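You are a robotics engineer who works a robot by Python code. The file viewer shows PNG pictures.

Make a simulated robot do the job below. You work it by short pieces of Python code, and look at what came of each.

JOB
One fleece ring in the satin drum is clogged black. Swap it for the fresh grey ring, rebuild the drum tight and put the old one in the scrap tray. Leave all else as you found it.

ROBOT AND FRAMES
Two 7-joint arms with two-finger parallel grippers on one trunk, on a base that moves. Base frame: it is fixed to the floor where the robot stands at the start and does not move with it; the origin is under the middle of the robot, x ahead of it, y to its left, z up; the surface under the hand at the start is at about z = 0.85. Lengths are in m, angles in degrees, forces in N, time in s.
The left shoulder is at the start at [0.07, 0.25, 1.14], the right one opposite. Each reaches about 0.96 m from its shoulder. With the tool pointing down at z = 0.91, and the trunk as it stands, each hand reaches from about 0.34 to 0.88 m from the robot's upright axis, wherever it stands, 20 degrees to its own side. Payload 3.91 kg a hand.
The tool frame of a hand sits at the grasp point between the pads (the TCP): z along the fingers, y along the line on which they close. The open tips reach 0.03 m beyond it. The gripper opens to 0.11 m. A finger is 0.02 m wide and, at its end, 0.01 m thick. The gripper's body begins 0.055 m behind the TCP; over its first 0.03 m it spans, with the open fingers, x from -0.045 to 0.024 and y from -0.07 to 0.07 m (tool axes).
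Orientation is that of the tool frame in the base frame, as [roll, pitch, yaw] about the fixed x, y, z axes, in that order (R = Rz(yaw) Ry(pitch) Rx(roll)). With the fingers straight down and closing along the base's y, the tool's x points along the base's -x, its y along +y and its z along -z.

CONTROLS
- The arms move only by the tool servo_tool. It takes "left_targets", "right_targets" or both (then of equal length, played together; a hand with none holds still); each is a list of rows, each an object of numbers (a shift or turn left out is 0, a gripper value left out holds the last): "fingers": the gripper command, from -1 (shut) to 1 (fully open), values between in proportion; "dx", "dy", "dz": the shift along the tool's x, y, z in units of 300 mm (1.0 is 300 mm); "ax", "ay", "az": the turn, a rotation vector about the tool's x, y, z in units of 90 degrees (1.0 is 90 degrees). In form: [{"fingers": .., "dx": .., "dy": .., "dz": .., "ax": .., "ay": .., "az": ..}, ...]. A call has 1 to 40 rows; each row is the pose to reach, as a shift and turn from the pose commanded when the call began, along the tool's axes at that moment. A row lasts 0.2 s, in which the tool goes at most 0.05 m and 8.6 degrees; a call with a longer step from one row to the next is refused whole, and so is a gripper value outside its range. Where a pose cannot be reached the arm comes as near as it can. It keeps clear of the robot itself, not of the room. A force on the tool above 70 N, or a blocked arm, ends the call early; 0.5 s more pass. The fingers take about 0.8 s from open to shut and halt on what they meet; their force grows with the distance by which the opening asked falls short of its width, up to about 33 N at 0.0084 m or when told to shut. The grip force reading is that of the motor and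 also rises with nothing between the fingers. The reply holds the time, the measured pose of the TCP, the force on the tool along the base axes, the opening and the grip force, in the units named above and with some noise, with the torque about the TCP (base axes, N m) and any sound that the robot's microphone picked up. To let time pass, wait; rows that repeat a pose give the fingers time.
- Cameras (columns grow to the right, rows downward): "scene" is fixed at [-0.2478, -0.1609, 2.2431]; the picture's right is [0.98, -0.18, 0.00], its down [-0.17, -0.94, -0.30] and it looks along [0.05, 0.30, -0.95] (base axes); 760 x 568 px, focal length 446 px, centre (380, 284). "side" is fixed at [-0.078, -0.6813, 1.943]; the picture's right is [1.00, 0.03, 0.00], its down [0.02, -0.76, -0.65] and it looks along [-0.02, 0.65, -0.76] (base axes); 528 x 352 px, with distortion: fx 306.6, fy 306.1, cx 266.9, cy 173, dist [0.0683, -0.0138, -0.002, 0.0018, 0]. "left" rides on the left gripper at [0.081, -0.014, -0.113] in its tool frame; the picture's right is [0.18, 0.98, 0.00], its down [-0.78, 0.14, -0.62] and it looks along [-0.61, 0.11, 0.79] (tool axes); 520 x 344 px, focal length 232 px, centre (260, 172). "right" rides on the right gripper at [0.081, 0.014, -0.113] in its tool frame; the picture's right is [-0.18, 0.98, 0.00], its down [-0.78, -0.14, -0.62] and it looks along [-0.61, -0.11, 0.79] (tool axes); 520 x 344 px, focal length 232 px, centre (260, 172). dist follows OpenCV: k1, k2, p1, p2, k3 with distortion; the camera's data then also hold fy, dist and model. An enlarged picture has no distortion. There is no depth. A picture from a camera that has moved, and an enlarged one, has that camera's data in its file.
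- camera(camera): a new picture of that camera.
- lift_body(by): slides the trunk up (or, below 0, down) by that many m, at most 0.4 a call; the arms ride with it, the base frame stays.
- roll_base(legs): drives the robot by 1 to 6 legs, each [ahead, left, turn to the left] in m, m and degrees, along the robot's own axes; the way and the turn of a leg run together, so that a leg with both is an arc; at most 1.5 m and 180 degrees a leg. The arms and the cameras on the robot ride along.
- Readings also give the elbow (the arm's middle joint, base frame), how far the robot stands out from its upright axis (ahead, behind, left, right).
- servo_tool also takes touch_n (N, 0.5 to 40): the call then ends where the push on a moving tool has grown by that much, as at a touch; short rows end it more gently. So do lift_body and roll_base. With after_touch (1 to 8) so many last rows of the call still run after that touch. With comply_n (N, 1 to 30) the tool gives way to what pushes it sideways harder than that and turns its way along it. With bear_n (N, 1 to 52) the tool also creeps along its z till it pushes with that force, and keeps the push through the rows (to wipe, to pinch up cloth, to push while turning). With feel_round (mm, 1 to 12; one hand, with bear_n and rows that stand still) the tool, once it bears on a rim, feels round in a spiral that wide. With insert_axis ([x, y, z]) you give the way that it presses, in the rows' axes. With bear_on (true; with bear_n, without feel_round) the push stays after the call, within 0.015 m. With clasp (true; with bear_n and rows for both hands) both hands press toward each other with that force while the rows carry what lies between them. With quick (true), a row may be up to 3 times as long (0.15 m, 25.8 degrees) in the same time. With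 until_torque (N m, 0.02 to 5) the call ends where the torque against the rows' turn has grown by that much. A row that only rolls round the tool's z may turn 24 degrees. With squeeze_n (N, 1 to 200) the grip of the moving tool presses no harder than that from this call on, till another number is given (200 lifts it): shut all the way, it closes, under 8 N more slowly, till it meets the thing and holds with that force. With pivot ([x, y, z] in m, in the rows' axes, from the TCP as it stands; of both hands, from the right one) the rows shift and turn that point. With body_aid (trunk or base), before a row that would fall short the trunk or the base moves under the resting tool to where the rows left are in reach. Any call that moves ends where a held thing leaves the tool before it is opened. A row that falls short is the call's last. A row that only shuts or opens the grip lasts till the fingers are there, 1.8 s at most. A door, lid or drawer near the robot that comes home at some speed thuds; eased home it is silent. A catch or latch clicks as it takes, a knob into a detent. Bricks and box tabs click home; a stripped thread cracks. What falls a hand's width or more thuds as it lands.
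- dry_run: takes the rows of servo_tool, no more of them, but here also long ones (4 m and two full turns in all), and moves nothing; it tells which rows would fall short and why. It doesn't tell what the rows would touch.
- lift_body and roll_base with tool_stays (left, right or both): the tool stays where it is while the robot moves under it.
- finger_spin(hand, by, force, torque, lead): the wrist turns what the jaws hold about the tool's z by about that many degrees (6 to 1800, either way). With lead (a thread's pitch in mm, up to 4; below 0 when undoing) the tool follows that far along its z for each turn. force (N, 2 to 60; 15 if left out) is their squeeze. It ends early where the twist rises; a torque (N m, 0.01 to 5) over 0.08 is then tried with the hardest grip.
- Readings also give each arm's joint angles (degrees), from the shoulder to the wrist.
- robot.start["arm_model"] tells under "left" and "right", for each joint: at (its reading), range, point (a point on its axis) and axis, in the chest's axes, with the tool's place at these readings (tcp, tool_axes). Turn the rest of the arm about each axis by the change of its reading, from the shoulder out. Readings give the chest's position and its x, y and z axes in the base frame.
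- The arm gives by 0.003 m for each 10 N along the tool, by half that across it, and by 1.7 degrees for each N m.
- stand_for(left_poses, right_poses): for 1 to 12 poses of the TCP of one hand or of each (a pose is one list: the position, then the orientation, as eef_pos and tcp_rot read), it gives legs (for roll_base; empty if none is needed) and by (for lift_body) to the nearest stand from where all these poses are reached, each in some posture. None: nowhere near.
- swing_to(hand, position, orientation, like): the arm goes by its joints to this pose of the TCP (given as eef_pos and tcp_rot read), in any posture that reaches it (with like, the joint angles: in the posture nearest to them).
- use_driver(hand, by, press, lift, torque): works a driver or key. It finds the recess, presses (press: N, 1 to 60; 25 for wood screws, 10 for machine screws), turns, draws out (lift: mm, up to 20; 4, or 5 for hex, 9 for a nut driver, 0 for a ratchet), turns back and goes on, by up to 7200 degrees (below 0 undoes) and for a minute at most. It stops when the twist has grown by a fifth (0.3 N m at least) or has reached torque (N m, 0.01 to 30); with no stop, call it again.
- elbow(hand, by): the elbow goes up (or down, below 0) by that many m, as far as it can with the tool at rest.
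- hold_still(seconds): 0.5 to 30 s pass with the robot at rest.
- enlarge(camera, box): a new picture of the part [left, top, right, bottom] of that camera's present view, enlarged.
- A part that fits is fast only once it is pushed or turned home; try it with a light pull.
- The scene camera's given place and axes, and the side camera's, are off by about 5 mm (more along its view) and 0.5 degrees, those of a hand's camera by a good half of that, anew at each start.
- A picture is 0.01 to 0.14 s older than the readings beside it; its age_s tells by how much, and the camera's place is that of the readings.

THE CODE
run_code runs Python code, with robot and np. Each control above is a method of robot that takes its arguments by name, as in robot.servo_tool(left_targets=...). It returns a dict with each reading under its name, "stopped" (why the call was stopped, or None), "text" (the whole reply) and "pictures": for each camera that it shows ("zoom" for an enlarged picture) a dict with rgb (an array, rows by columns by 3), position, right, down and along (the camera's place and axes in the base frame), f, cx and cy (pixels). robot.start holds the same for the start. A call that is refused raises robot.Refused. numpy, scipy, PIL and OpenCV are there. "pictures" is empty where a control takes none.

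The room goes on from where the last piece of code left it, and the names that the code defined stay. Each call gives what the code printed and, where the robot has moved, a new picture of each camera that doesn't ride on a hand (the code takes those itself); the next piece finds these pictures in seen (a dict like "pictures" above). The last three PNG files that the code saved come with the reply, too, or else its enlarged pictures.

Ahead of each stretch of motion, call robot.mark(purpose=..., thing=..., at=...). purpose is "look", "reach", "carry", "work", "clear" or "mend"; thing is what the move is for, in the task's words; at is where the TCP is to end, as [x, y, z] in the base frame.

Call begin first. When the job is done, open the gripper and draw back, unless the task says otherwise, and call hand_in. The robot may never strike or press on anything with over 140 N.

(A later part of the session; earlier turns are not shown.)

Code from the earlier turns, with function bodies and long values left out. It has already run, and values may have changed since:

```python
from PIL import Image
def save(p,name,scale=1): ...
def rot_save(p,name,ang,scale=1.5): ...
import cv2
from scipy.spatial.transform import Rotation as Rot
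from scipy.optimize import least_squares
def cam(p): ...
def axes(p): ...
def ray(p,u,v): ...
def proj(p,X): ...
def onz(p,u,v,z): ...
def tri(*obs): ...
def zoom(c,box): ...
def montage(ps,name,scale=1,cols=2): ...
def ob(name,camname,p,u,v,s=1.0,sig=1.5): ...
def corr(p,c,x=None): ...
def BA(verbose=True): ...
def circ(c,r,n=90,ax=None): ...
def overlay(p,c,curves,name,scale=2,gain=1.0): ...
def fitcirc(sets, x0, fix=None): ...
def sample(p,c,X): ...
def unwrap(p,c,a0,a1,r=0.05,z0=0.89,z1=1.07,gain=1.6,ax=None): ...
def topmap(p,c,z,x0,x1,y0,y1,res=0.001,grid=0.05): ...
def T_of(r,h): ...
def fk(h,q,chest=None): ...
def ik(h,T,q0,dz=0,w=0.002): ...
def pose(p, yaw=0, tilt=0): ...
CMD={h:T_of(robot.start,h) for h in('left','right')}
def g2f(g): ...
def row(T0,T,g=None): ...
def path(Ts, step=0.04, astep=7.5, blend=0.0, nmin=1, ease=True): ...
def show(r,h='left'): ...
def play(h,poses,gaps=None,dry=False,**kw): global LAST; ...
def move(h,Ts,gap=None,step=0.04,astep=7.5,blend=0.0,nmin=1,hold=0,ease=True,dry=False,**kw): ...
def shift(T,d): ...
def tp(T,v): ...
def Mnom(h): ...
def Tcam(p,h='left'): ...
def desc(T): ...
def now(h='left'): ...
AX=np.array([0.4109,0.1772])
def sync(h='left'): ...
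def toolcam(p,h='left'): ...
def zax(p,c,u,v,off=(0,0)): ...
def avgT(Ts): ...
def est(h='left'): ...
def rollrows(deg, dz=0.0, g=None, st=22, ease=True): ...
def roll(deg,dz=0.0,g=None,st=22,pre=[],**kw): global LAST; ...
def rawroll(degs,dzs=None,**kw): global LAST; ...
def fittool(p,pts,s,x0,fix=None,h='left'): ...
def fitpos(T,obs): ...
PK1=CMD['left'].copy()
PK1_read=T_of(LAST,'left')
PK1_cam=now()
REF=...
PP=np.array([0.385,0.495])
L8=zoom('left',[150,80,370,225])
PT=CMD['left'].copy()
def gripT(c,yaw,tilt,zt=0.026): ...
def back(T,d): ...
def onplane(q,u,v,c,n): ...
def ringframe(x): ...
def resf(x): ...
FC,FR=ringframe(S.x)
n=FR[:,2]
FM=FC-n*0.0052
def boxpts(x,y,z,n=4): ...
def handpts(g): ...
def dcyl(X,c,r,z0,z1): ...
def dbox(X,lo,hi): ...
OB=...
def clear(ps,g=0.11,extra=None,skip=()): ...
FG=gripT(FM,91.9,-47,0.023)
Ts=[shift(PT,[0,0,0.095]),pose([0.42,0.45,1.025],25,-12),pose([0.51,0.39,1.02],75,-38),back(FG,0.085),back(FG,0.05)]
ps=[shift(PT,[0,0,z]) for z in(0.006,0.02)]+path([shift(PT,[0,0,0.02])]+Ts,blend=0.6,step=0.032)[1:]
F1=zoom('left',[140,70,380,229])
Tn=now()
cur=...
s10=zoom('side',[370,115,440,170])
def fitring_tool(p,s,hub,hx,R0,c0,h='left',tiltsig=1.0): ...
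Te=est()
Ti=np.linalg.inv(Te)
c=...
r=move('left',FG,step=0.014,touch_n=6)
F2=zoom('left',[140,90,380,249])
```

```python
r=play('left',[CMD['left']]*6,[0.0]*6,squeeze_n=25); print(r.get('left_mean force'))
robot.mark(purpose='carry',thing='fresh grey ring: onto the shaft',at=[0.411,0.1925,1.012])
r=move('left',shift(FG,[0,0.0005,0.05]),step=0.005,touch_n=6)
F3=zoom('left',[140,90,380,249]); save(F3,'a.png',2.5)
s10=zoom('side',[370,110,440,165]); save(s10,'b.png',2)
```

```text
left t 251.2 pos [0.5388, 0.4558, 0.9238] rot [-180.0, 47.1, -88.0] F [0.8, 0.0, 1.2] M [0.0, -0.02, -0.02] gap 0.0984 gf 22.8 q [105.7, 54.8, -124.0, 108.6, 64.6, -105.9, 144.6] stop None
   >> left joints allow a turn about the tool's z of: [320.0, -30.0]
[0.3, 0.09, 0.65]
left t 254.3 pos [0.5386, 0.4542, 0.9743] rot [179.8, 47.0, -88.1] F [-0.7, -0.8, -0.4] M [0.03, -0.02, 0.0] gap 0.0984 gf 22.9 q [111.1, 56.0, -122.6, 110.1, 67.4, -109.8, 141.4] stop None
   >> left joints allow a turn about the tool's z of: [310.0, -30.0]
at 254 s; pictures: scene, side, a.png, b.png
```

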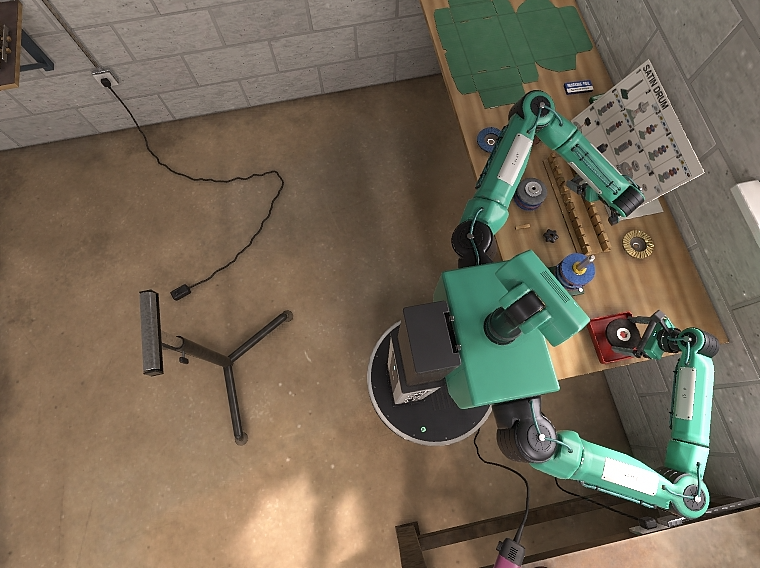

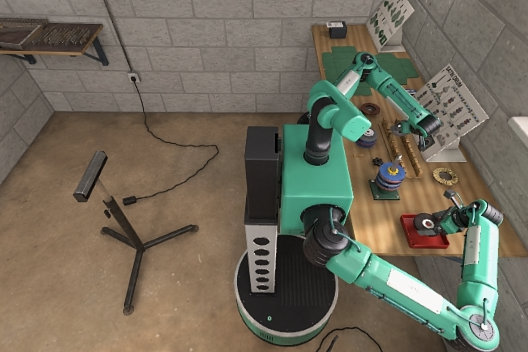

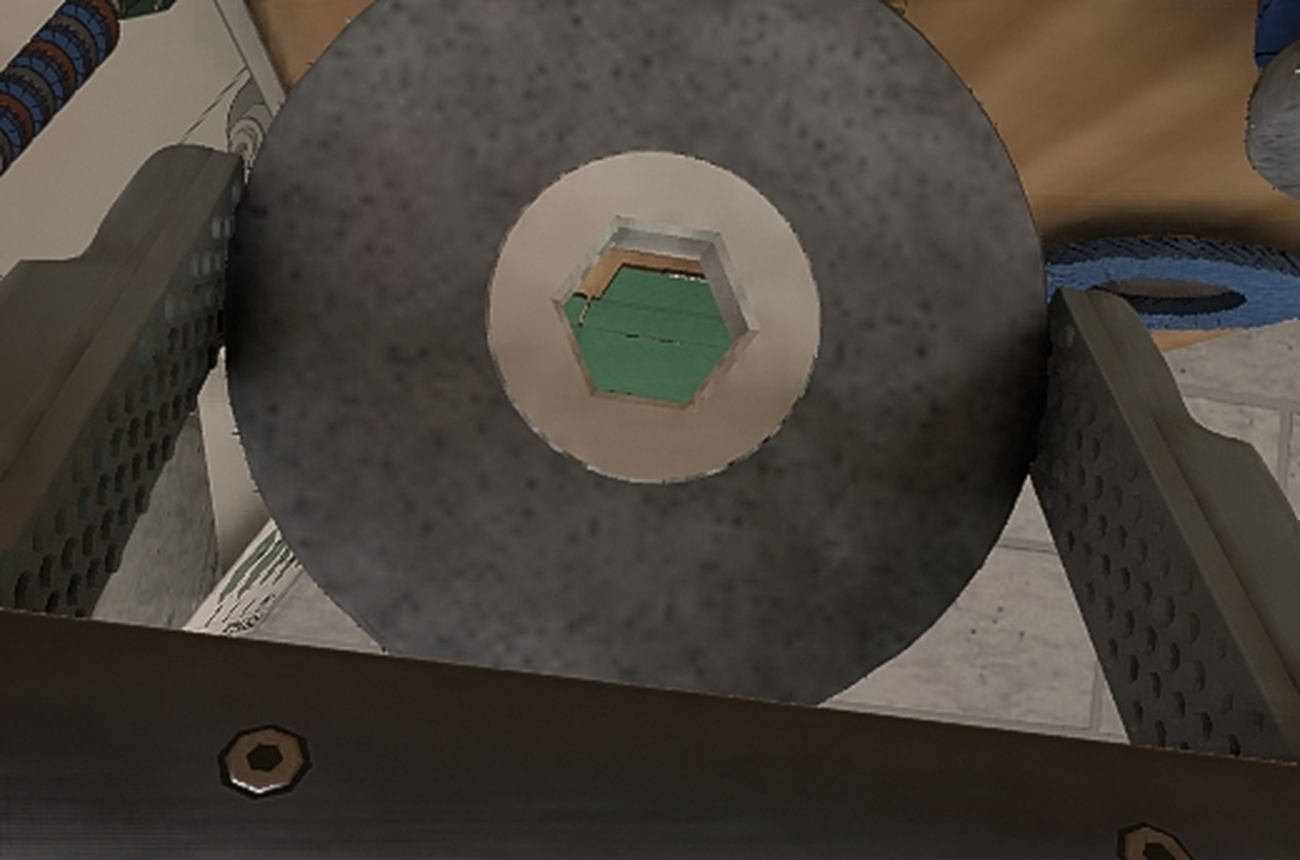

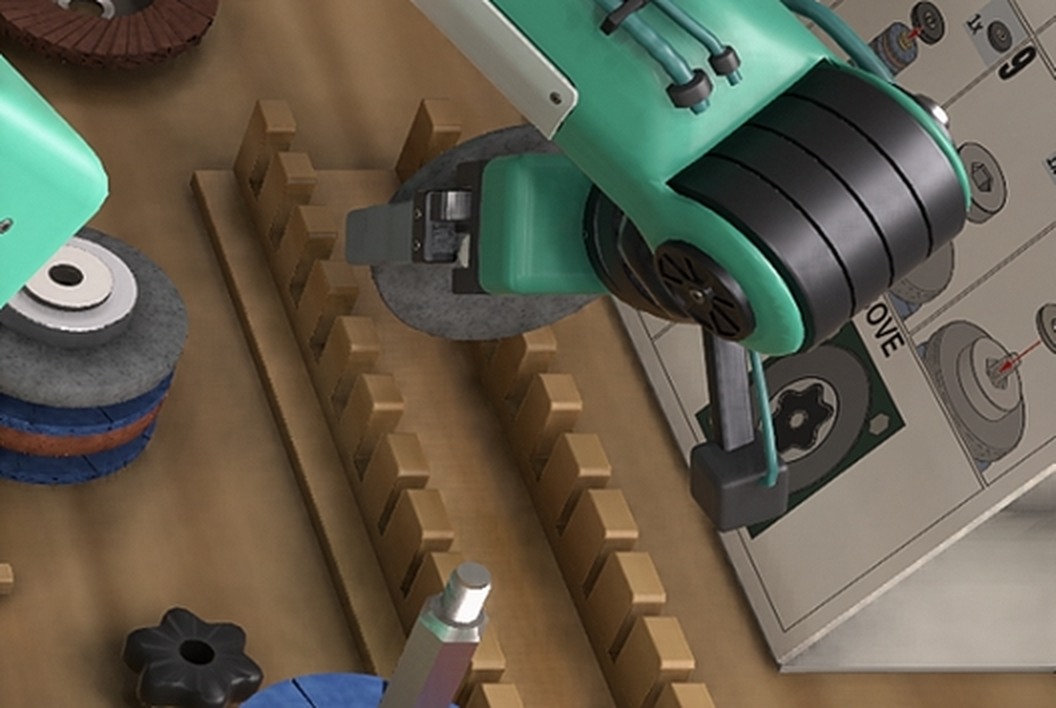

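```python
Gi=np.linalg.inv(FG)
rc,rR=fitring_tool(F3,2.5,[(487,315),(510,232),(570,171),(650,151),(740,176),(798,235),(820,320),(797,402),(740,459),(655,483),(570,458),(510,398)],[(550,302),(616,212),(721,231),(760,332),(696,410),(590,396)],Gi[:3,:3]@FR,tp(Gi,FC),tiltsig=0.4)
print(tp(Gi,FC))
RING=np.eye(4);RING[:3,:3]=rR;RING[:3,3]=rc   # top face of the ring in the tool frame
def ringT(xy,ztop,ang):
    W=np.eye(4);W[:3,:3]=Rot.from_euler('z',ang,degrees=True).as_matrix();W[:3,3]=[*xy,ztop];return W@np.linalg.inv(RING)
TH=ringT(AX,1.097,1.5); print(desc(TH))
held=np.vstack([circ(rc-rR[:,2]*d,.05,24,ax=rR[:,2]) for d in(0,.01)])
Ts=[shift(CMD['left'],[0,-0.004,0.025]),pose([0.50,0.40,1.085],91.7,-12),shift(ringT([0.43,0.24],1.125,1.5),[0,0,0])@np.block([[Rot.from_euler('y',-10,degrees=True).as_matrix(),np.zeros((3,1))],[np.zeros((1,3)),np.ones((1,1))]]),ringT(AX,1.112,1.5),TH]
ps=path([CMD['left']]+Ts,blend=0.7,step=0.035); print(np.array([p[:3,3] for p in ps])); clear(ps,0.099,held,skip=('fresh',))
play('left',ps+[ringT(AX,1.0,1.5)],dry=True)
```

```text
[ 0.0023 -0.      0.0214] [-0.05  0.1  -0.45] 0.0128 [ 0.3 -1.  -0.  -0.7 -0.1  0.6  0.  -0.4 -0.3  0.9  0.2  0.5 -0.3  1.8  0.1 -1.9 -0.2 -0.9  0.1  0.7  0.5 -1.6  0.4 -0.9 -0.1  0.3]
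[ 0.0035 -0.      0.0191]
(array([0.4103, 0.1933, 1.1113]), array([-0.59, 42.14, 91.15]))
[[0.5363 0.4528 0.9845]
 [0.5337 0.4473 1.0026]
 [0.5272 0.4376 1.0228]
 [0.5196 0.427  1.0405]
 [0.5119 0.4163 1.058 ]
 [0.5038 0.4045 1.0747]
 [0.4942 0.3876 1.0881]
 [0.483  0.3652 1.098 ]
 [0.4713 0.3415 1.1071]
 [0.4597 0.3178 1.116 ]
 [0.448  0.2939 1.1249]
 [0.4365 0.2695 1.1327]
 [0.4258 0.2422 1.1345]
 [0.4166 0.2138 1.1276]
 [0.4119 0.1986 1.117 ]
 [0.4103 0.1933 1.1113]]
{('held', 'teeth'): (0.0209, 0), ('held', 'shaft'): (0.0243, 12)}
every row is in reach
at 254 s; pictures: scene, side
```

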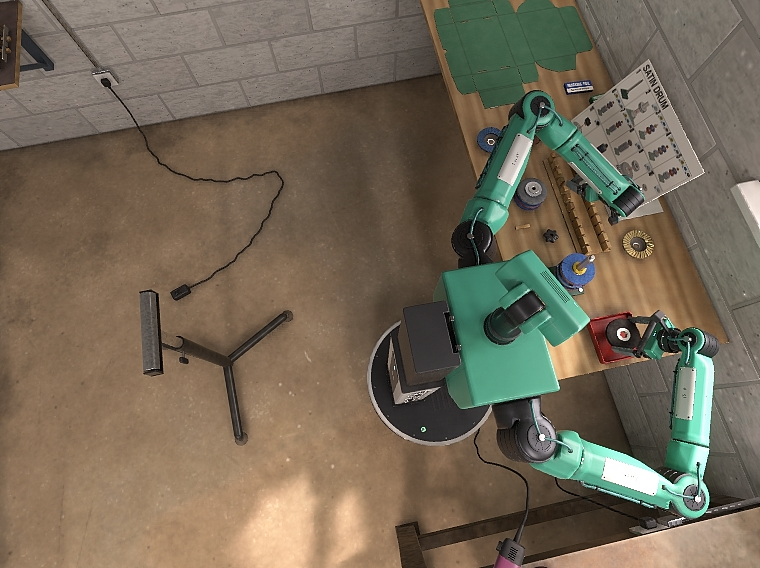

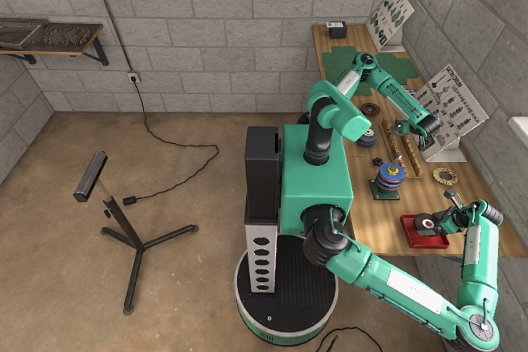

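```python
CMD['left']=est(); Ts[0]=shift(CMD['left'],[0,-0.004,0.025])
ps=path([CMD['left']]+Ts,blend=0.7,step=0.035)
r=play('left',ps)
print(desc(CMD['left']),desc(now()),desc(T_of(r,'left')))
F4=zoom('left',[215,125,305,185]); save(F4,'a.png',2.2)
s11=zoom('side',[385,130,430,175]); save(s11,'b.png',2.5)
c11=zoom('scene',[570,228,630,282]); save(c11,'c.png',1.6)
```

```text
left t 257.9 pos [0.4094, 0.1924, 1.1091] rot [-179.4, -41.9, -88.9] F [0.2, -0.4, -0.2] M [0.0, 0.0, -0.01] gap 0.0984 gf 22.8 q [113.4, 72.2, -95.4, 131.2, 127.5, -61.3, 147.0] stop None
   >> left joints allow a turn about the tool's z of: [320.0, -30.0]
(array([0.4103, 0.1933, 1.1113]), array([-0.59, 42.14, 91.15])) (array([0.4106, 0.1934, 1.1086]), array([-0.71, 41.9 , 90.92])) (array([0.4094, 0.1924, 1.1091]), array([-0.6, 41.9, 91.1]))
at 258 s; pictures: scene, side, a.png, b.png, c.png
```

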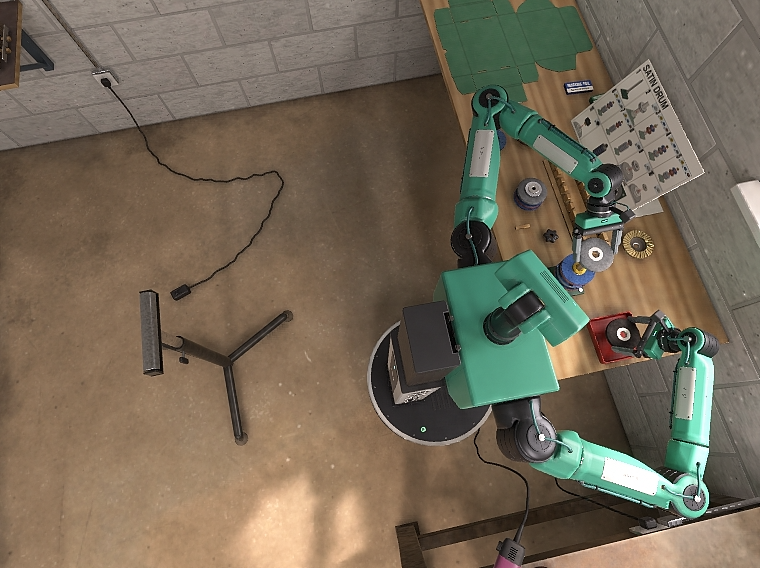

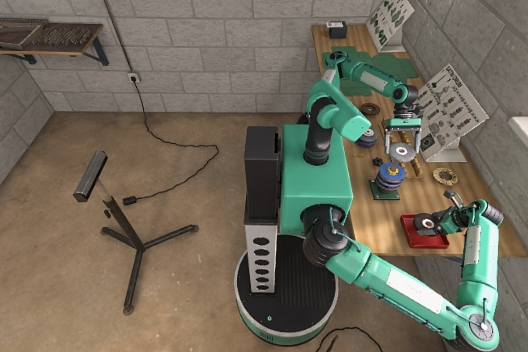

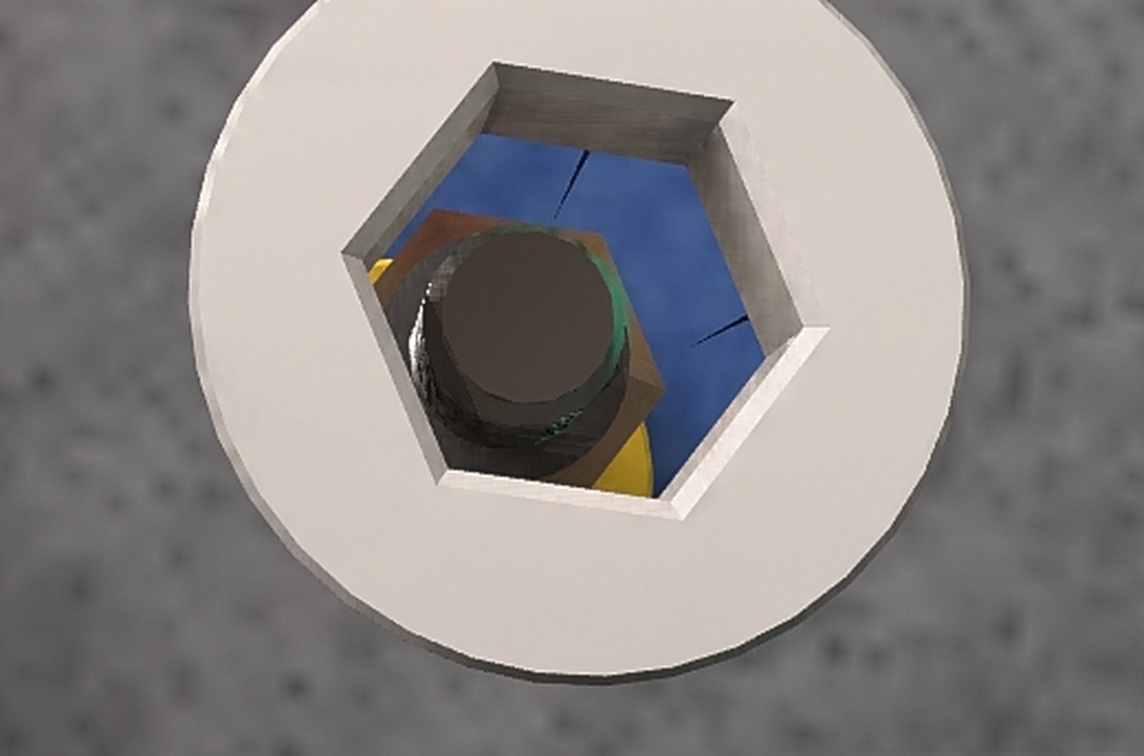

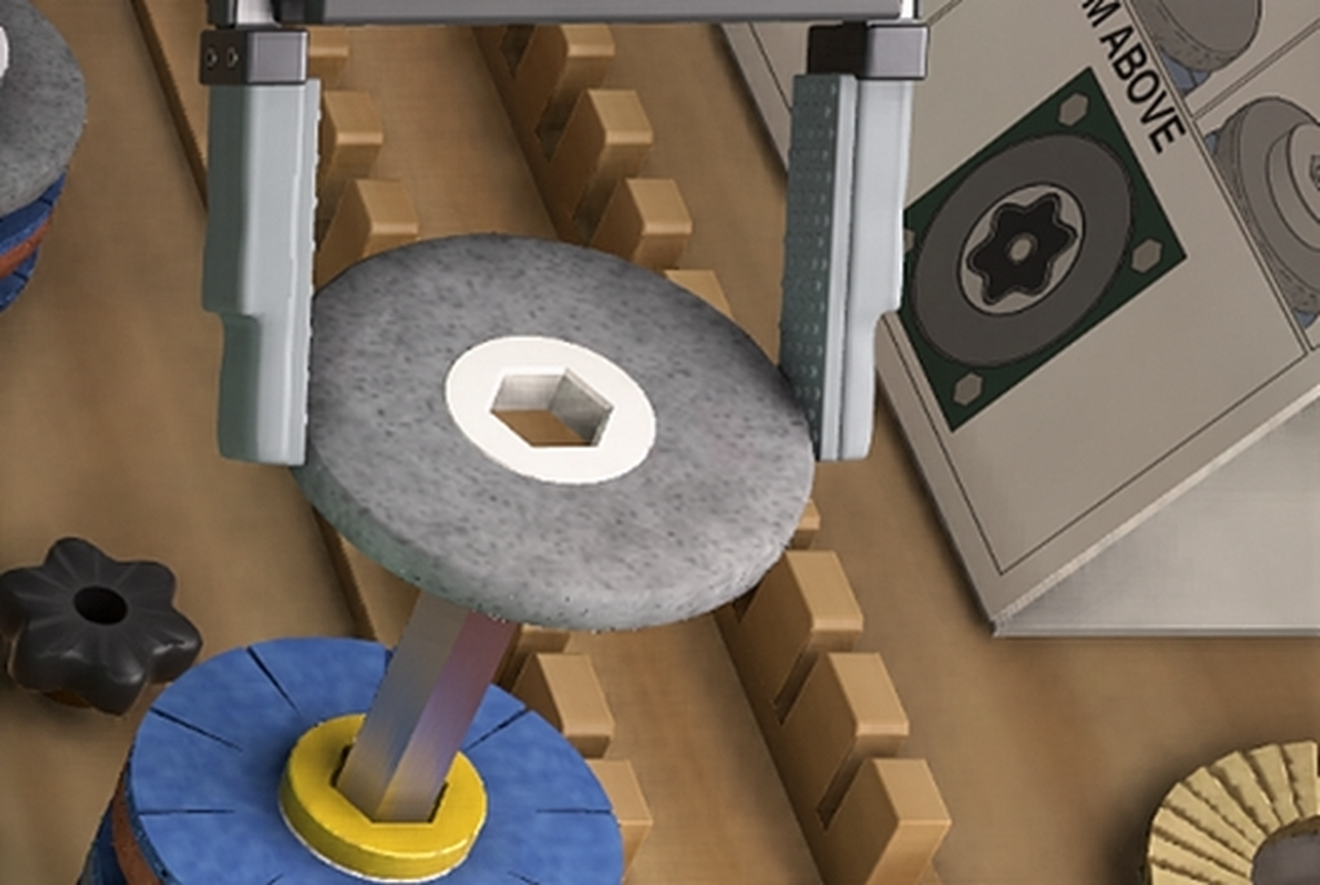

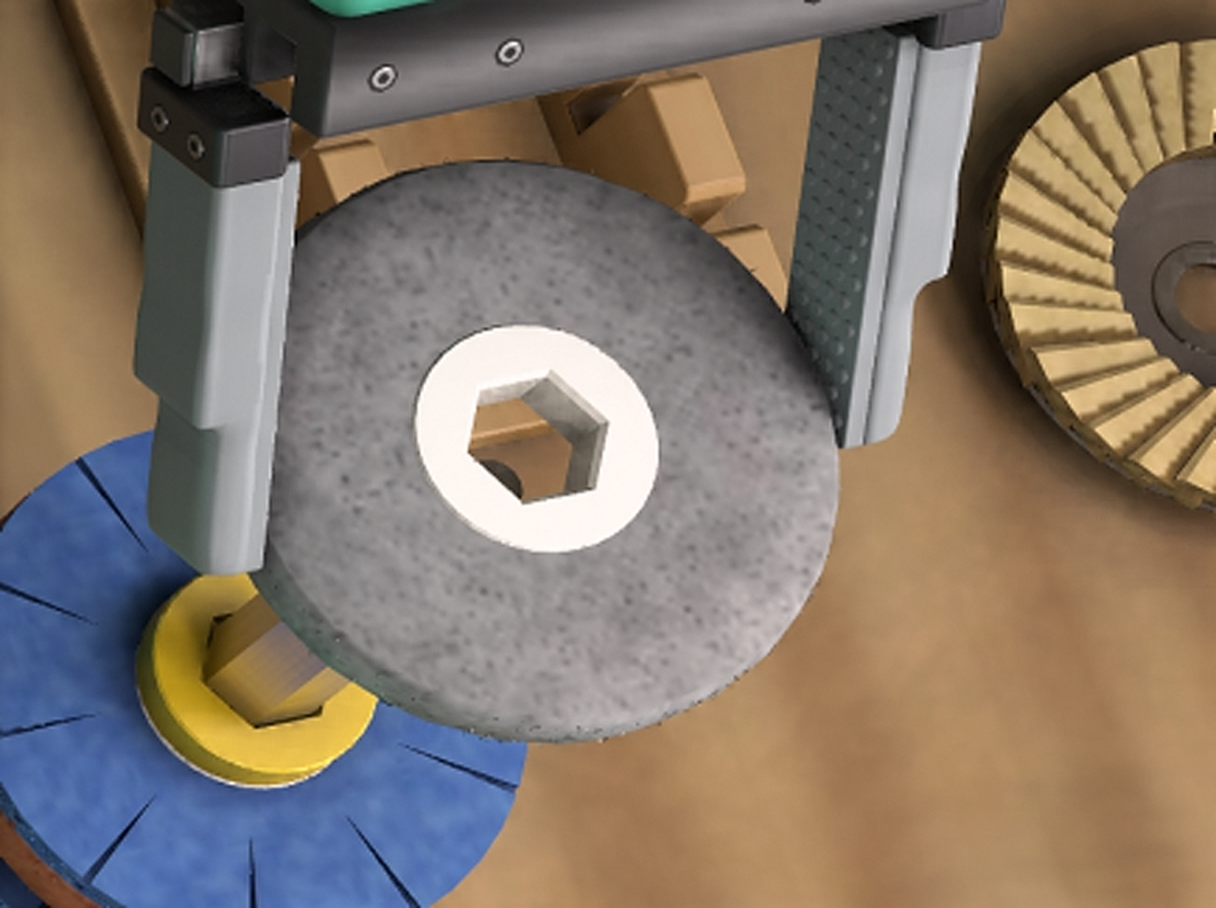

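```python
Xr,e=tri((corr(s11,'side'),550/2.5,409/2.5),(corr(c11,'scene'),537/1.6,438/1.6)); print('ring top, fixed cams',Xr,e)
Te=est(); print('ring by arm',(Te@RING)[:3,3],Rot.from_matrix((Te@RING)[:3,:3]).as_euler('xyz',degrees=True))
tc=toolcam(F4); up=Te[:3,:3].T@[0,0,1]
hx=np.array([onplane(tc,u/2.2,v/2.2,rc,rR[:,2]) for u,v in [(341,252),(494,61),(735,100),(830,327),(682,520),(437,484)]]); hc=hx.mean(0)
W=lambda v:Te[:3,:3]@(v-hc)
print('ring hex',[round(float(np.degrees(np.arctan2(*W(v)[1::-1]))%60),1) for v in hx],hc-rc)
ztop=0.5*(Xr[2]+(Te@RING)[2,3])
print('stud',W(onplane(tc,527/2.2,316/2.2,hc-up*(ztop-1.077),up)))
sh=np.array([W(onplane(tc,u/2.2,v/2.2,hc-up*(ztop-1.057),up)) for u,v in [(433,209),(601,233),(666,388)]]); print(sh,'centre',sh[0]+sh[2]-sh[1],[np.degrees(np.arctan2(*(sh[i]-sh[j])[1::-1]))%60 for i,j in((0,1),(1,2))],np.degrees(np.arctan2(*(sh[0]-sh[2])[1::-1]))%60-30)
```

```text
ring top, fixed cams [0.4096 0.1787 1.0968] [0.0, 0.0]
ring by arm [0.4105 0.1769 1.0945] [ 0.2432 -0.0545  1.4031]
ring hex [1.4, 1.4, 1.7, 1.4, 1.4, 1.7] [0.0001 0.0001 0.0001]
stud [ 0.0016 -0.0014 -0.0187]
[[ 0.0073 -0.0106 -0.0387]
 [-0.0037 -0.011  -0.0387]
 [-0.0094 -0.0018 -0.0387]] centre [ 0.0015 -0.0014 -0.0387] [np.float64(2.0992166006301263), np.float64(1.9213558604468943)] 2.1300927519076964
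at 258 s; pictures: none, as the robot has not moved
```

```python
CMD['left']=Te.copy()
def about(T,c,deg):
    M=np.eye(4);M[:3,:3]=Rot.from_euler('z',deg,degrees=True).as_matrix();M[:3,3]=np.array(c)-M[:3,:3]@np.array(c);return M@T
TA=shift(about(Te,(Te@RING)[:3,3],0.5),[0.0015,-0.0014,0])
ps=[shift(avgT([Te,TA]),[0,0,-0.003])]+[shift(TA,[0,0,-z]) for z in list(np.arange(0.008,0.0931,0.005))+[0.095,0.0965,0.098,0.0995]]
clear(ps,0.11,skip=('fresh',))
r=play('left',ps,touch_n=4)
print(desc(now()),(est()@RING)[:3,3])
F5=zoom('left',[140,90,380,249]); save(F5,'a.png',2)
s11=zoom('side',[372,145,422,195]); save(s11,'b.png',2.5)
```

```text
{('fing', 'drum'): (0.0039, 22), ('body', 'shaft'): (0.0223, 22)}
left t 263.3 pos [0.4112, 0.1911, 1.0117] rot [-178.9, -42.0, -88.7] F [0.1, -0.5, 1.0] M [0.0, 0.04, -0.01] gap 0.0984 gf 22.4 q [102.5, 73.7, -101.8, 134.3, 115.3, -51.2, 143.3] stop stopped in row 23 (left hand): the force on the tool changed by as much as was asked; the commanded pose now lies on the row's line, as far along as the tool got
   >> left joints allow a turn about the tool's z of: [320.0, -30.0] | stopped in row 23 (left hand): the force on the tool changed by as much as was asked; the commanded pose now lies on the row's line, as far along as the tool got
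(array([0.4112, 0.1925, 1.011 ]), array([-1.18, 42.13, 91.24])) [0.412  0.1758 0.997 ]
at 263 s; pictures: scene, side, a.png, b.png
```

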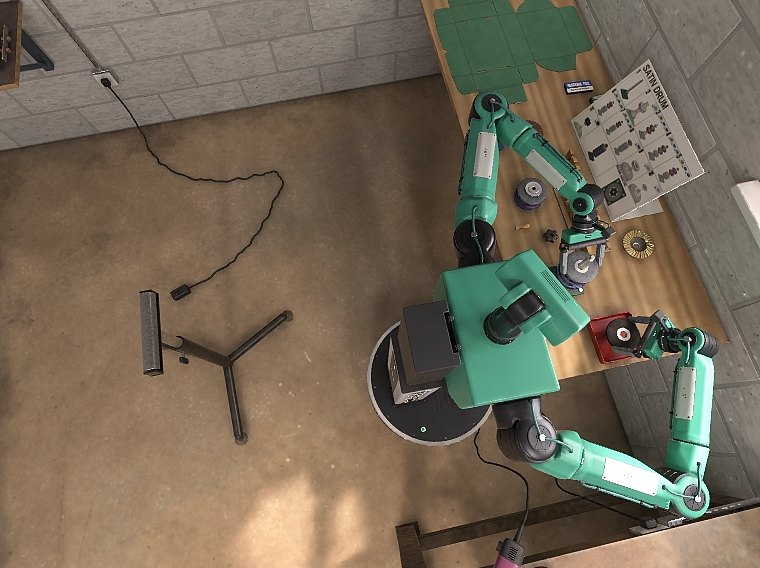

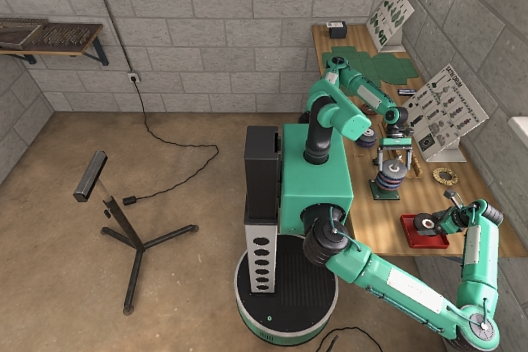

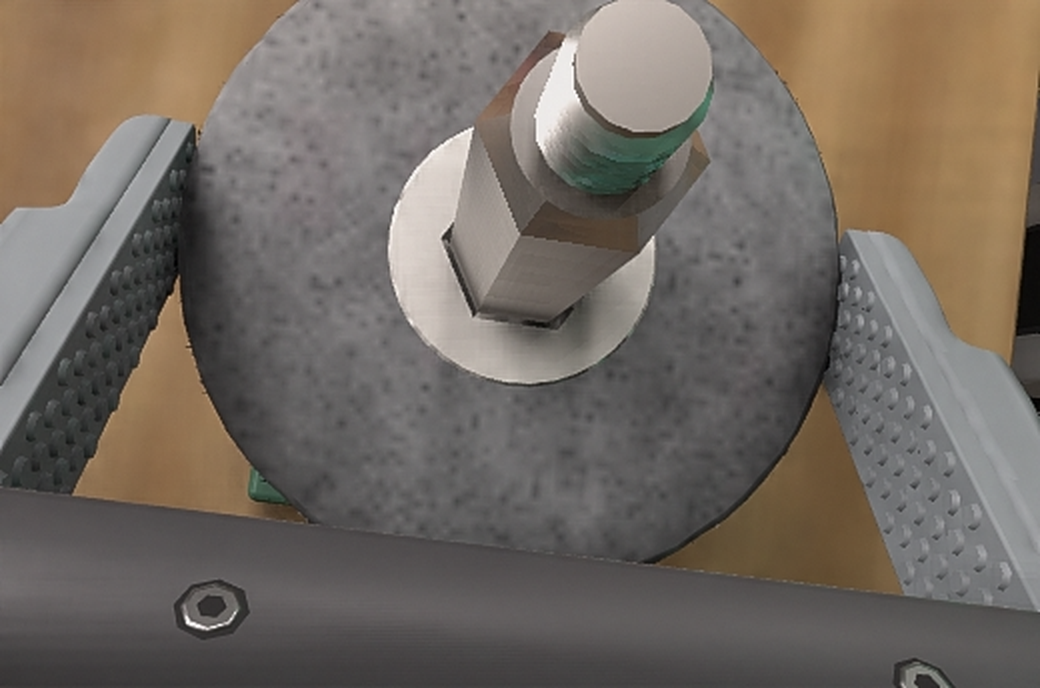

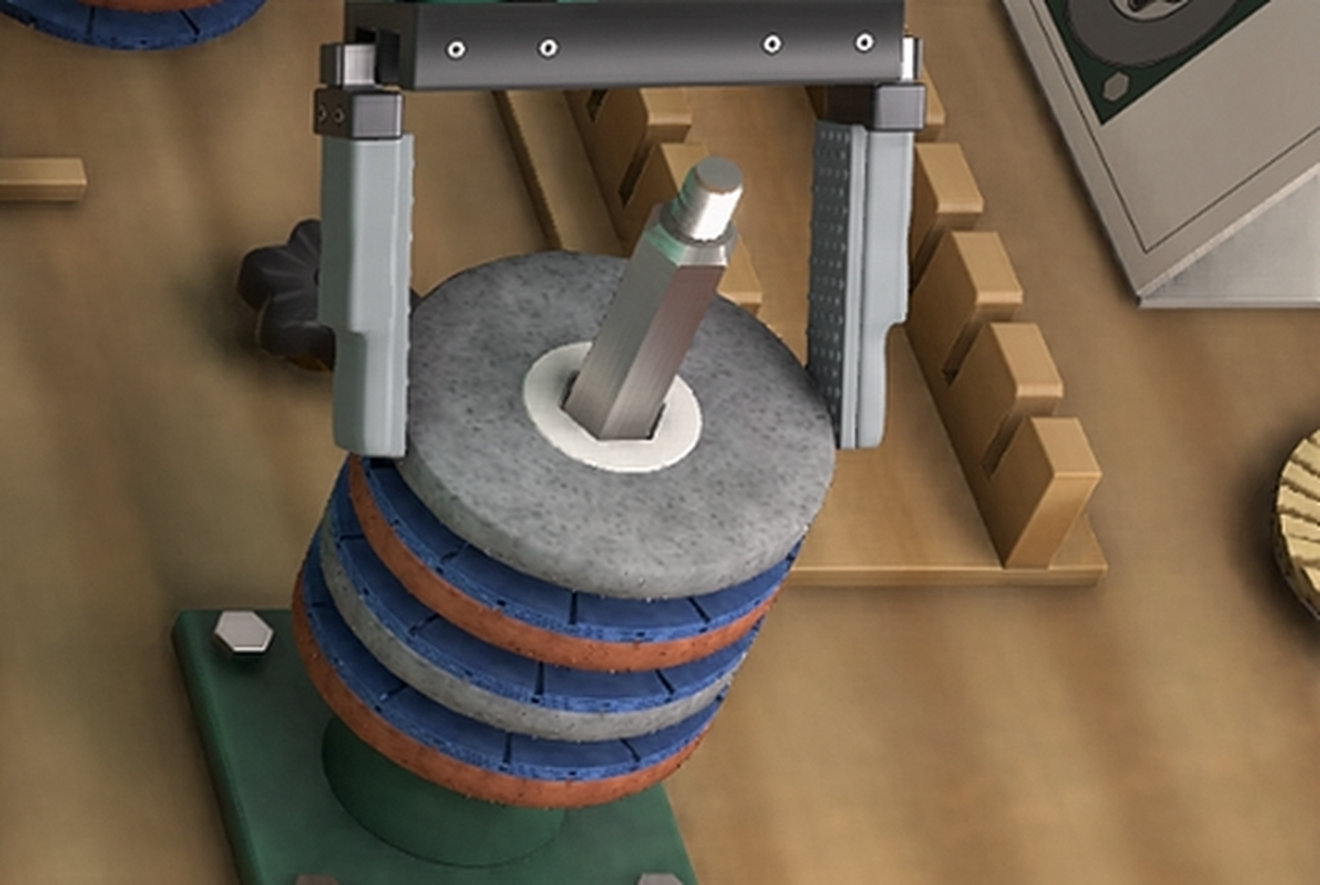

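```python
CMD['left']=est()
robot.mark(purpose='clear',thing='fresh grey ring',at=[float(x) for x in back(CMD['left'],0.06)[:3,3]])
r=play('left',[CMD['left']]*2,[0.11,0.11])
robot.mark(purpose='reach',thing='the pack of rings on the bench',at=[*PP,0.882])
T0=CMD['left']
Ts=[back(T0,0.07),pose([0.40,0.33,1.06],65,28),pose([0.388,0.47,1.0],15,5),shift(PT,[0,0,0.085]),shift(PT,[0,0,0.06])]
ps=path([T0]+Ts,blend=0.6,step=0.035); print(np.array([p[:3,3] for p in ps]))
OB['drum']=lambda X:dcyl(X,AX,.05,.85,1.0); OB.pop('fresh')
clear(ps)
r=play('left',ps)
print(desc(now()),desc(T_of(r,'left')))
G1=zoom('left',[160,60,360,192]); save(G1,'a.png',2.2)
zs3=zoom('side',[365,140,425,200]); zc3=zoom('scene',[545,230,625,290])
Image.fromarray(np.hstack([unwrap(zs3,'side',-160,-80,z0=0.95,z1=1.02),unwrap(zc3,'scene',-180,-100,z0=0.95,z1=1.02)])).save('b.png')
```

```text
left t 264.0 pos [0.4111, 0.1912, 1.0118] rot [-178.9, -42.1, -88.7] F [-0.3, 0.1, -0.4] M [-0.02, 0.02, -0.01] gap 0.11 gf 0.0 q [102.5, 73.7, -101.8, 134.3, 115.4, -51.2, 143.3] stop None
   >> left joints allow a turn about the tool's z of: [320.0, -30.0]
[[0.4108 0.1985 1.0187]
 [0.41   0.214  1.0357]
 [0.4087 0.2361 1.0555]
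 [0.4069 0.2577 1.062 ]
 [0.4049 0.2792 1.0618]
 [0.4028 0.3006 1.061 ]
 [0.4008 0.3217 1.0595]
 [0.399  0.3412 1.0547]
 [0.3975 0.3596 1.0473]
 [0.3959 0.3778 1.0395]
 [0.3943 0.396  1.0317]
 [0.3928 0.4142 1.0239]
 [0.3912 0.4324 1.0161]
 [0.3897 0.4505 1.0082]
 [0.3881 0.4673 0.9989]
 [0.3867 0.4805 0.9858]
 [0.3855 0.4905 0.9684]
 [0.3851 0.4941 0.951 ]
 [0.385  0.495  0.9424]]
{('fing', 'drum'): (0.004, 0), ('body', 'shaft'): (0.0292, 0), ('fing', 'pack'): (0.0116, 18)}
left t 268.2 pos [0.3855, 0.4953, 0.9437] rot [-179.8, -0.4, 180.0] F [-0.8, -0.4, 0.1] M [0.01, 0.01, -0.04] gap 0.11 gf 0.2 q [95.0, 96.3, -95.5, 124.2, 89.4, -89.9, 28.0] stop None
   >> left joints allow a turn about the tool's z of: [200.0, -140.0]
(array([0.3841, 0.495 , 0.9432]), array([-0.18,  0.24,  0.03])) (array([0.3855, 0.4953, 0.9437]), array([-0.2,  0.4, -0. ]))
at 268 s; pictures: scene, side, a.png, b.png
```

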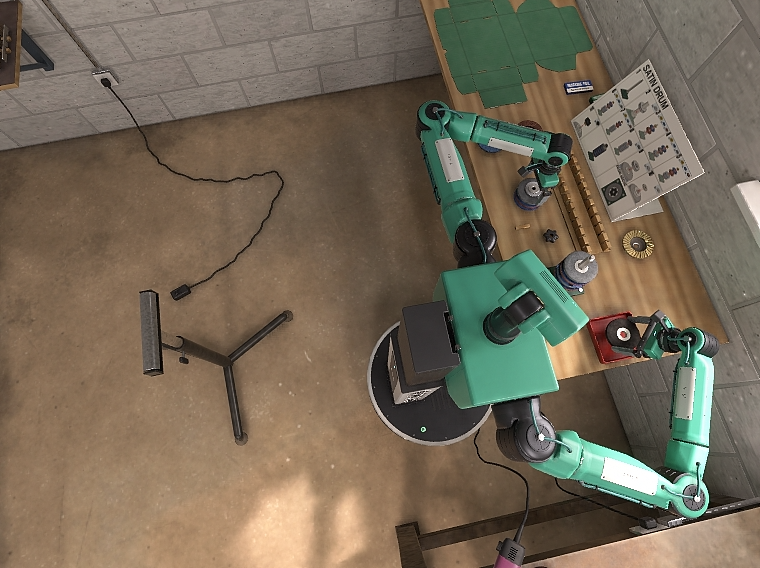

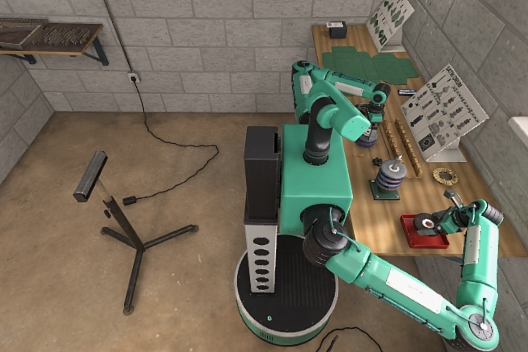

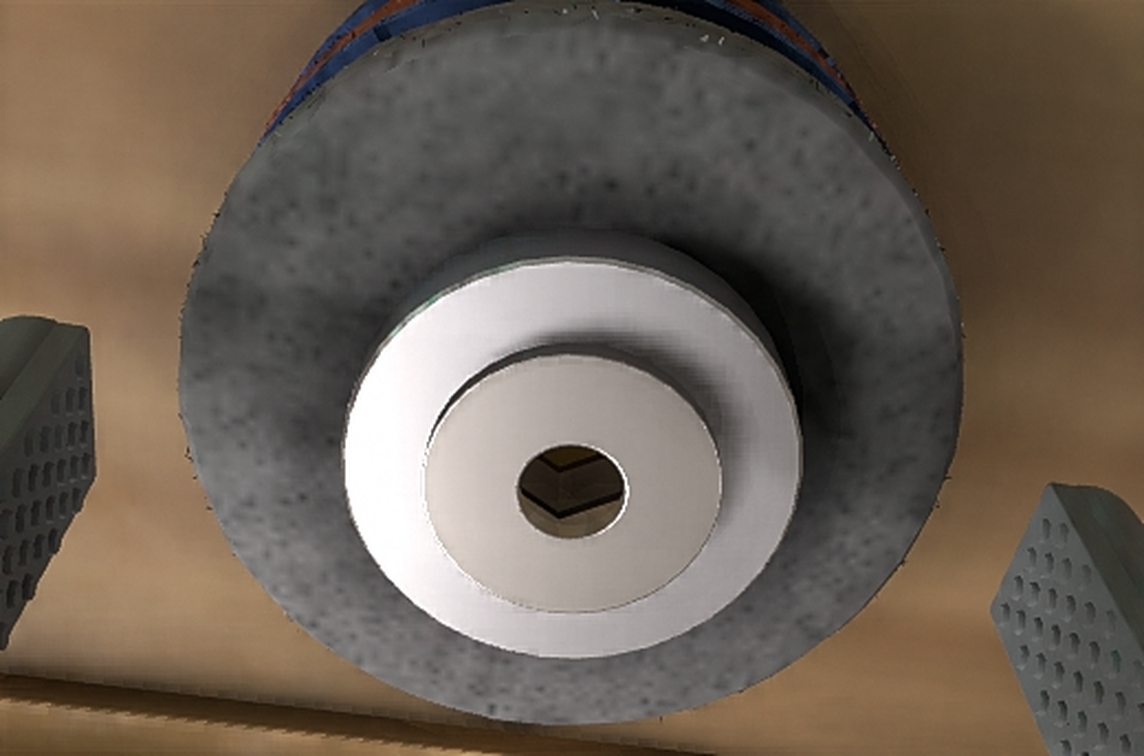

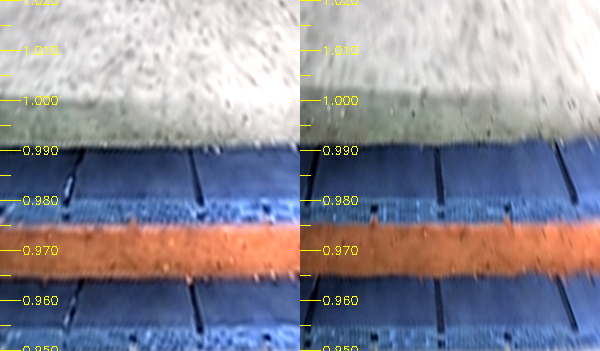

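```python
a,e=fittool(G1,[(343,460),(372,365),(460,285),(570,258),(680,285),(770,365),(802,460),(770,565),(680,638),(570,658),(460,635),(375,560)],2.2,[0,0,.03,.0276],{3:.0276});print(a,e)
b,e=fittool(L8,[(185,430),(200,378),(260,320),(330,291),(390,284),(460,294),(530,328),(582,382),(596,435),(585,480)],1.5,[0,0,-.029,.0276],{3:.0276});print(b,e)
Te=est(); fc=tp(Te,a[:3]); print(fc)
Tg=pose([0,0,0],0.3); Tg[:3,3]=fc-Tg[:3,:3]@b[:3]; print(desc(Tg))
```

```text
[-0.0011 -0.0001  0.0322  0.0276] [ 0.   -0.1   0.15  0.31 -0.11 -0.41 -0.02  0.24  0.22 -0.29  0.13 -0.14 -0.  ]
[-0.     -0.0003 -0.0287  0.0276] [-0.03 -0.11 -0.12  0.2   0.3   0.09 -0.37 -0.2   0.04  0.19 -0.  ]
[0.3857 0.4949 0.9113]
(array([0.3857, 0.4953, 0.8826]), array([0. , 0. , 0.3]))
at 268 s; pictures: none, as the robot has not moved
```

```python
CMD['left']=Te.copy()
Tg=shift(Tg,[0,0,-0.0005])
r=move('left',[shift(Tg,[0,0,0.048]),Tg],step=0.016,blend=0.4,hold=1)
G2=zoom('left',[150,80,370,225]); montage([L8,G2],'a.png',1.5)
def match(p0,p1,box):
    g=lambda p:cv2.GaussianBlur(cv2.cvtColor(np.asarray(p['rgb']).astype(np.uint8),cv2.COLOR_RGB2GRAY).astype(np.float32),(0,0),1.0)
    hp=lambda I:I-cv2.GaussianBlur(I,(0,0),6)
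    A,B=hp(g(p0)),hp(g(p1)); l,t,r_,b_=box; M=cv2.matchTemplate(B,A[t:b_,l:r_],cv2.TM_CCOEFF_NORMED)
    y,x=np.unravel_index(M.argmax(),M.shape)
    sub=lambda a,b,c:0.5*(a-c)/(a-2*b+c)
    dx=sub(*M[y,x-1:x+2]) if 0<x<M.shape[1]-1 else 0; dy=sub(*M[y-1:y+2,x]) if 0<y<M.shape[0]-1 else 0
    return np.array([x+dx-l,y+dy-t]),float(M.max())
BX=[(70,110,140,200),(200,50,320,140),(380,110,450,200)]
for bx in BX: print(match(L8,G2,bx))
```

```text
left t 269.8 pos [0.3863, 0.4959, 0.882] rot [179.7, -0.2, -179.4] F [1.6, -0.8, 0.3] M [0.0, 0.03, 0.02] gap 0.11 gf 0.1 q [88.7, 95.1, -100.1, 123.1, 83.5, -80.6, 29.2] stop None
   >> left joints allow a turn about the tool's z of: [200.0, -140.0]
(array([-2.3501, -0.9741]), 0.8624138236045837)
(array([-0.0402, -1.3977]), 0.9347923398017883)
(array([ 0.0805, -0.681 ]), 0.897674560546875)
at 270 s; pictures: scene, side, a.png
```

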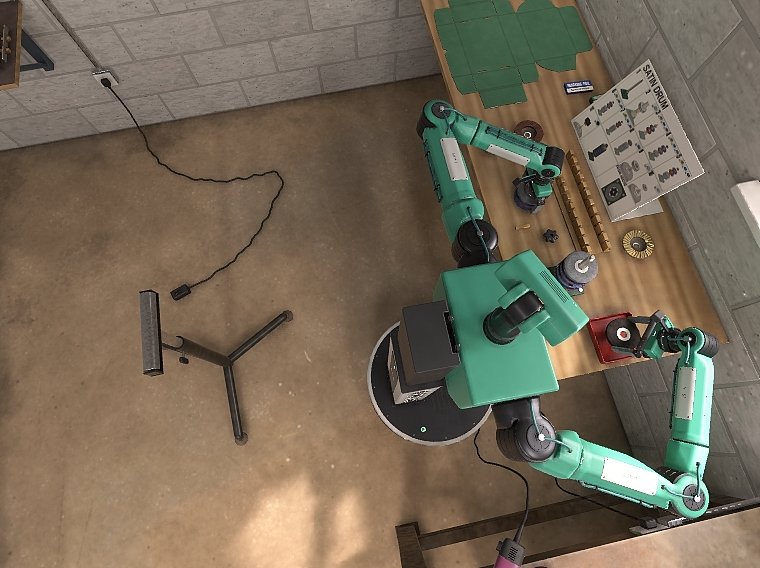

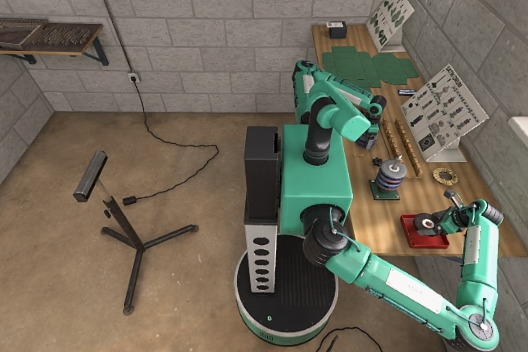

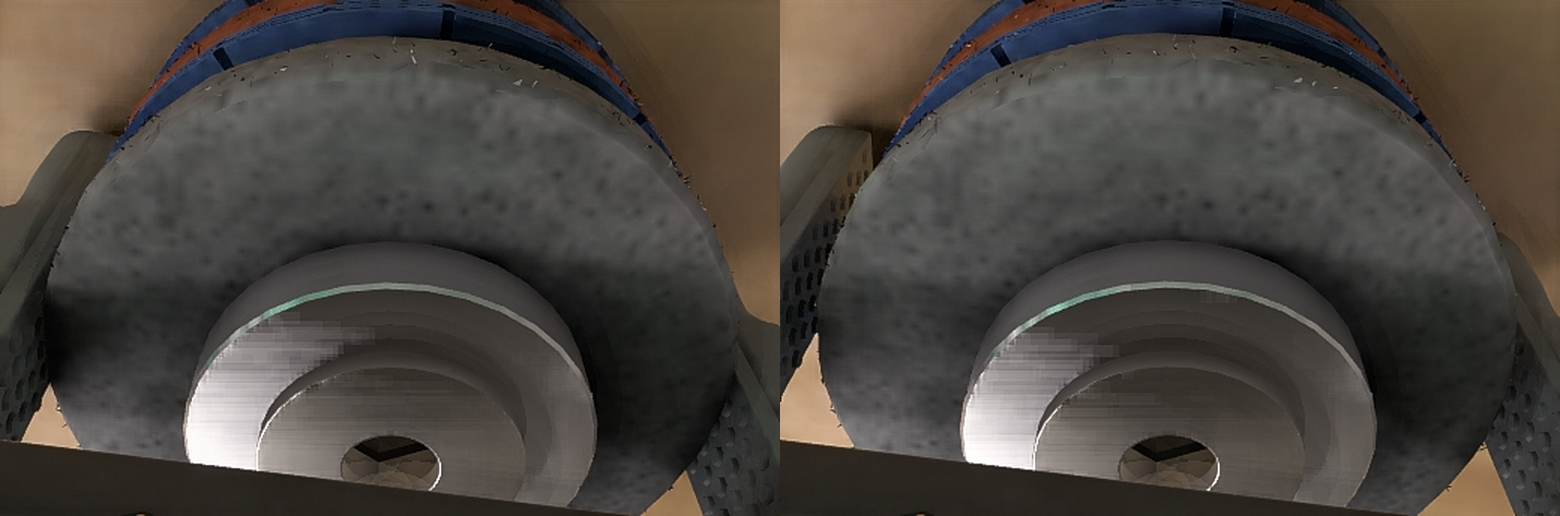

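```python
r=play('left',[CMD['left']]*6,[0.0]*6,squeeze_n=30); print(r.get('left_mean force'))
robot.mark(purpose='carry',thing='the pack of rings: back onto the shaft',at=[0.4105,0.177,1.032])
CMD['left']=avgT([est(),CMD['left']]); print(desc(CMD['left']))
PK1e=avgT([PK1_read,PK1_cam,shift(PK1,[0.0003,0.0005,0.001])]); print(desc(PK1e))
Ts=[shift(CMD['left'],[0,0,0.035]),pose([0.388,0.475,0.97],0.3),pose([0.403,0.30,1.12],0.3),shift(PK1e,[0,0.02,0.014]),PK1e]
ps=[shift(CMD['left'],[0,0,0.002])]+path([shift(CMD['left'],[0,0,0.002])]+Ts,step=0.025,blend=0.9)
heldP=np.vstack([circ([0,0,0.032],r_,24) for r_ in(.05,.03,.012)])
clear(ps,0.099,heldP,skip=('pack',))
r=play('left',ps+[ps[-1]])
print(desc(now()))
NOW=dict(side=zoom('side',[380,130,440,170]),scene=zoom('scene',[570,220,650,280]),left=zoom('left',[150,80,370,225]),lefttop=zoom('left',[200,20,330,106]))
montage([REF['side'],NOW['side'],REF['left'],NOW['left']],'a.png',1.5); montage([REF['scene'],NOW['scene']],'b.png',1)
for bx in BX: print(match(REF['left'],NOW['left'],bx))
```

```text
left t 271.7 pos [0.3868, 0.4958, 0.8821] rot [179.6, 0.3, -179.3] F [0.1, -0.3, -1.1] M [-0.03, 0.0, -0.02] gap 0.0989 gf 32.6 q [88.6, 95.2, -100.0, 123.4, 83.1, -80.4, 29.4] stop None
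   >> left joints allow a turn about the tool's z of: [200.0, -140.0]
[-0.19, 0.15, 0.1]
(array([0.3863, 0.4954, 0.8822]), array([ 0.22, -0.13,  0.47]))
(array([0.4098, 0.1769, 1.1183]), array([0.04, 0.1 , 0.29]))
{('fing', 'table'): (0.0039, 0), ('held', 'table'): (0.002, 0), ('fing', 'shaft'): (0.0192, 16), ('held', 'shaft'): (0.0093, 20)}
left t 277.1 pos [0.41, 0.1776, 1.1195] rot [179.9, 0.0, -179.8] F [-0.6, -0.7, -2.0] M [-0.03, 0.02, 0.02] gap 0.0989 gf 32.6 q [110.4, 48.0, -82.5, 126.7, 114.5, -99.5, 81.9] stop None
   >> left joints allow a turn about the tool's z of: [260.0, -120.0]
(array([0.4098, 0.1776, 1.1185]), array([ 0.1 , -0.06,  0.25]))
(array([-0.1768,  1.8217]), 0.8946591019630432)
(array([3.088 , 2.6876]), 0.9168782830238342)
(array([3.6727, 3.9798]), 0.8839739561080933)
at 277 s; pictures: scene, side, a.png, b.png
```

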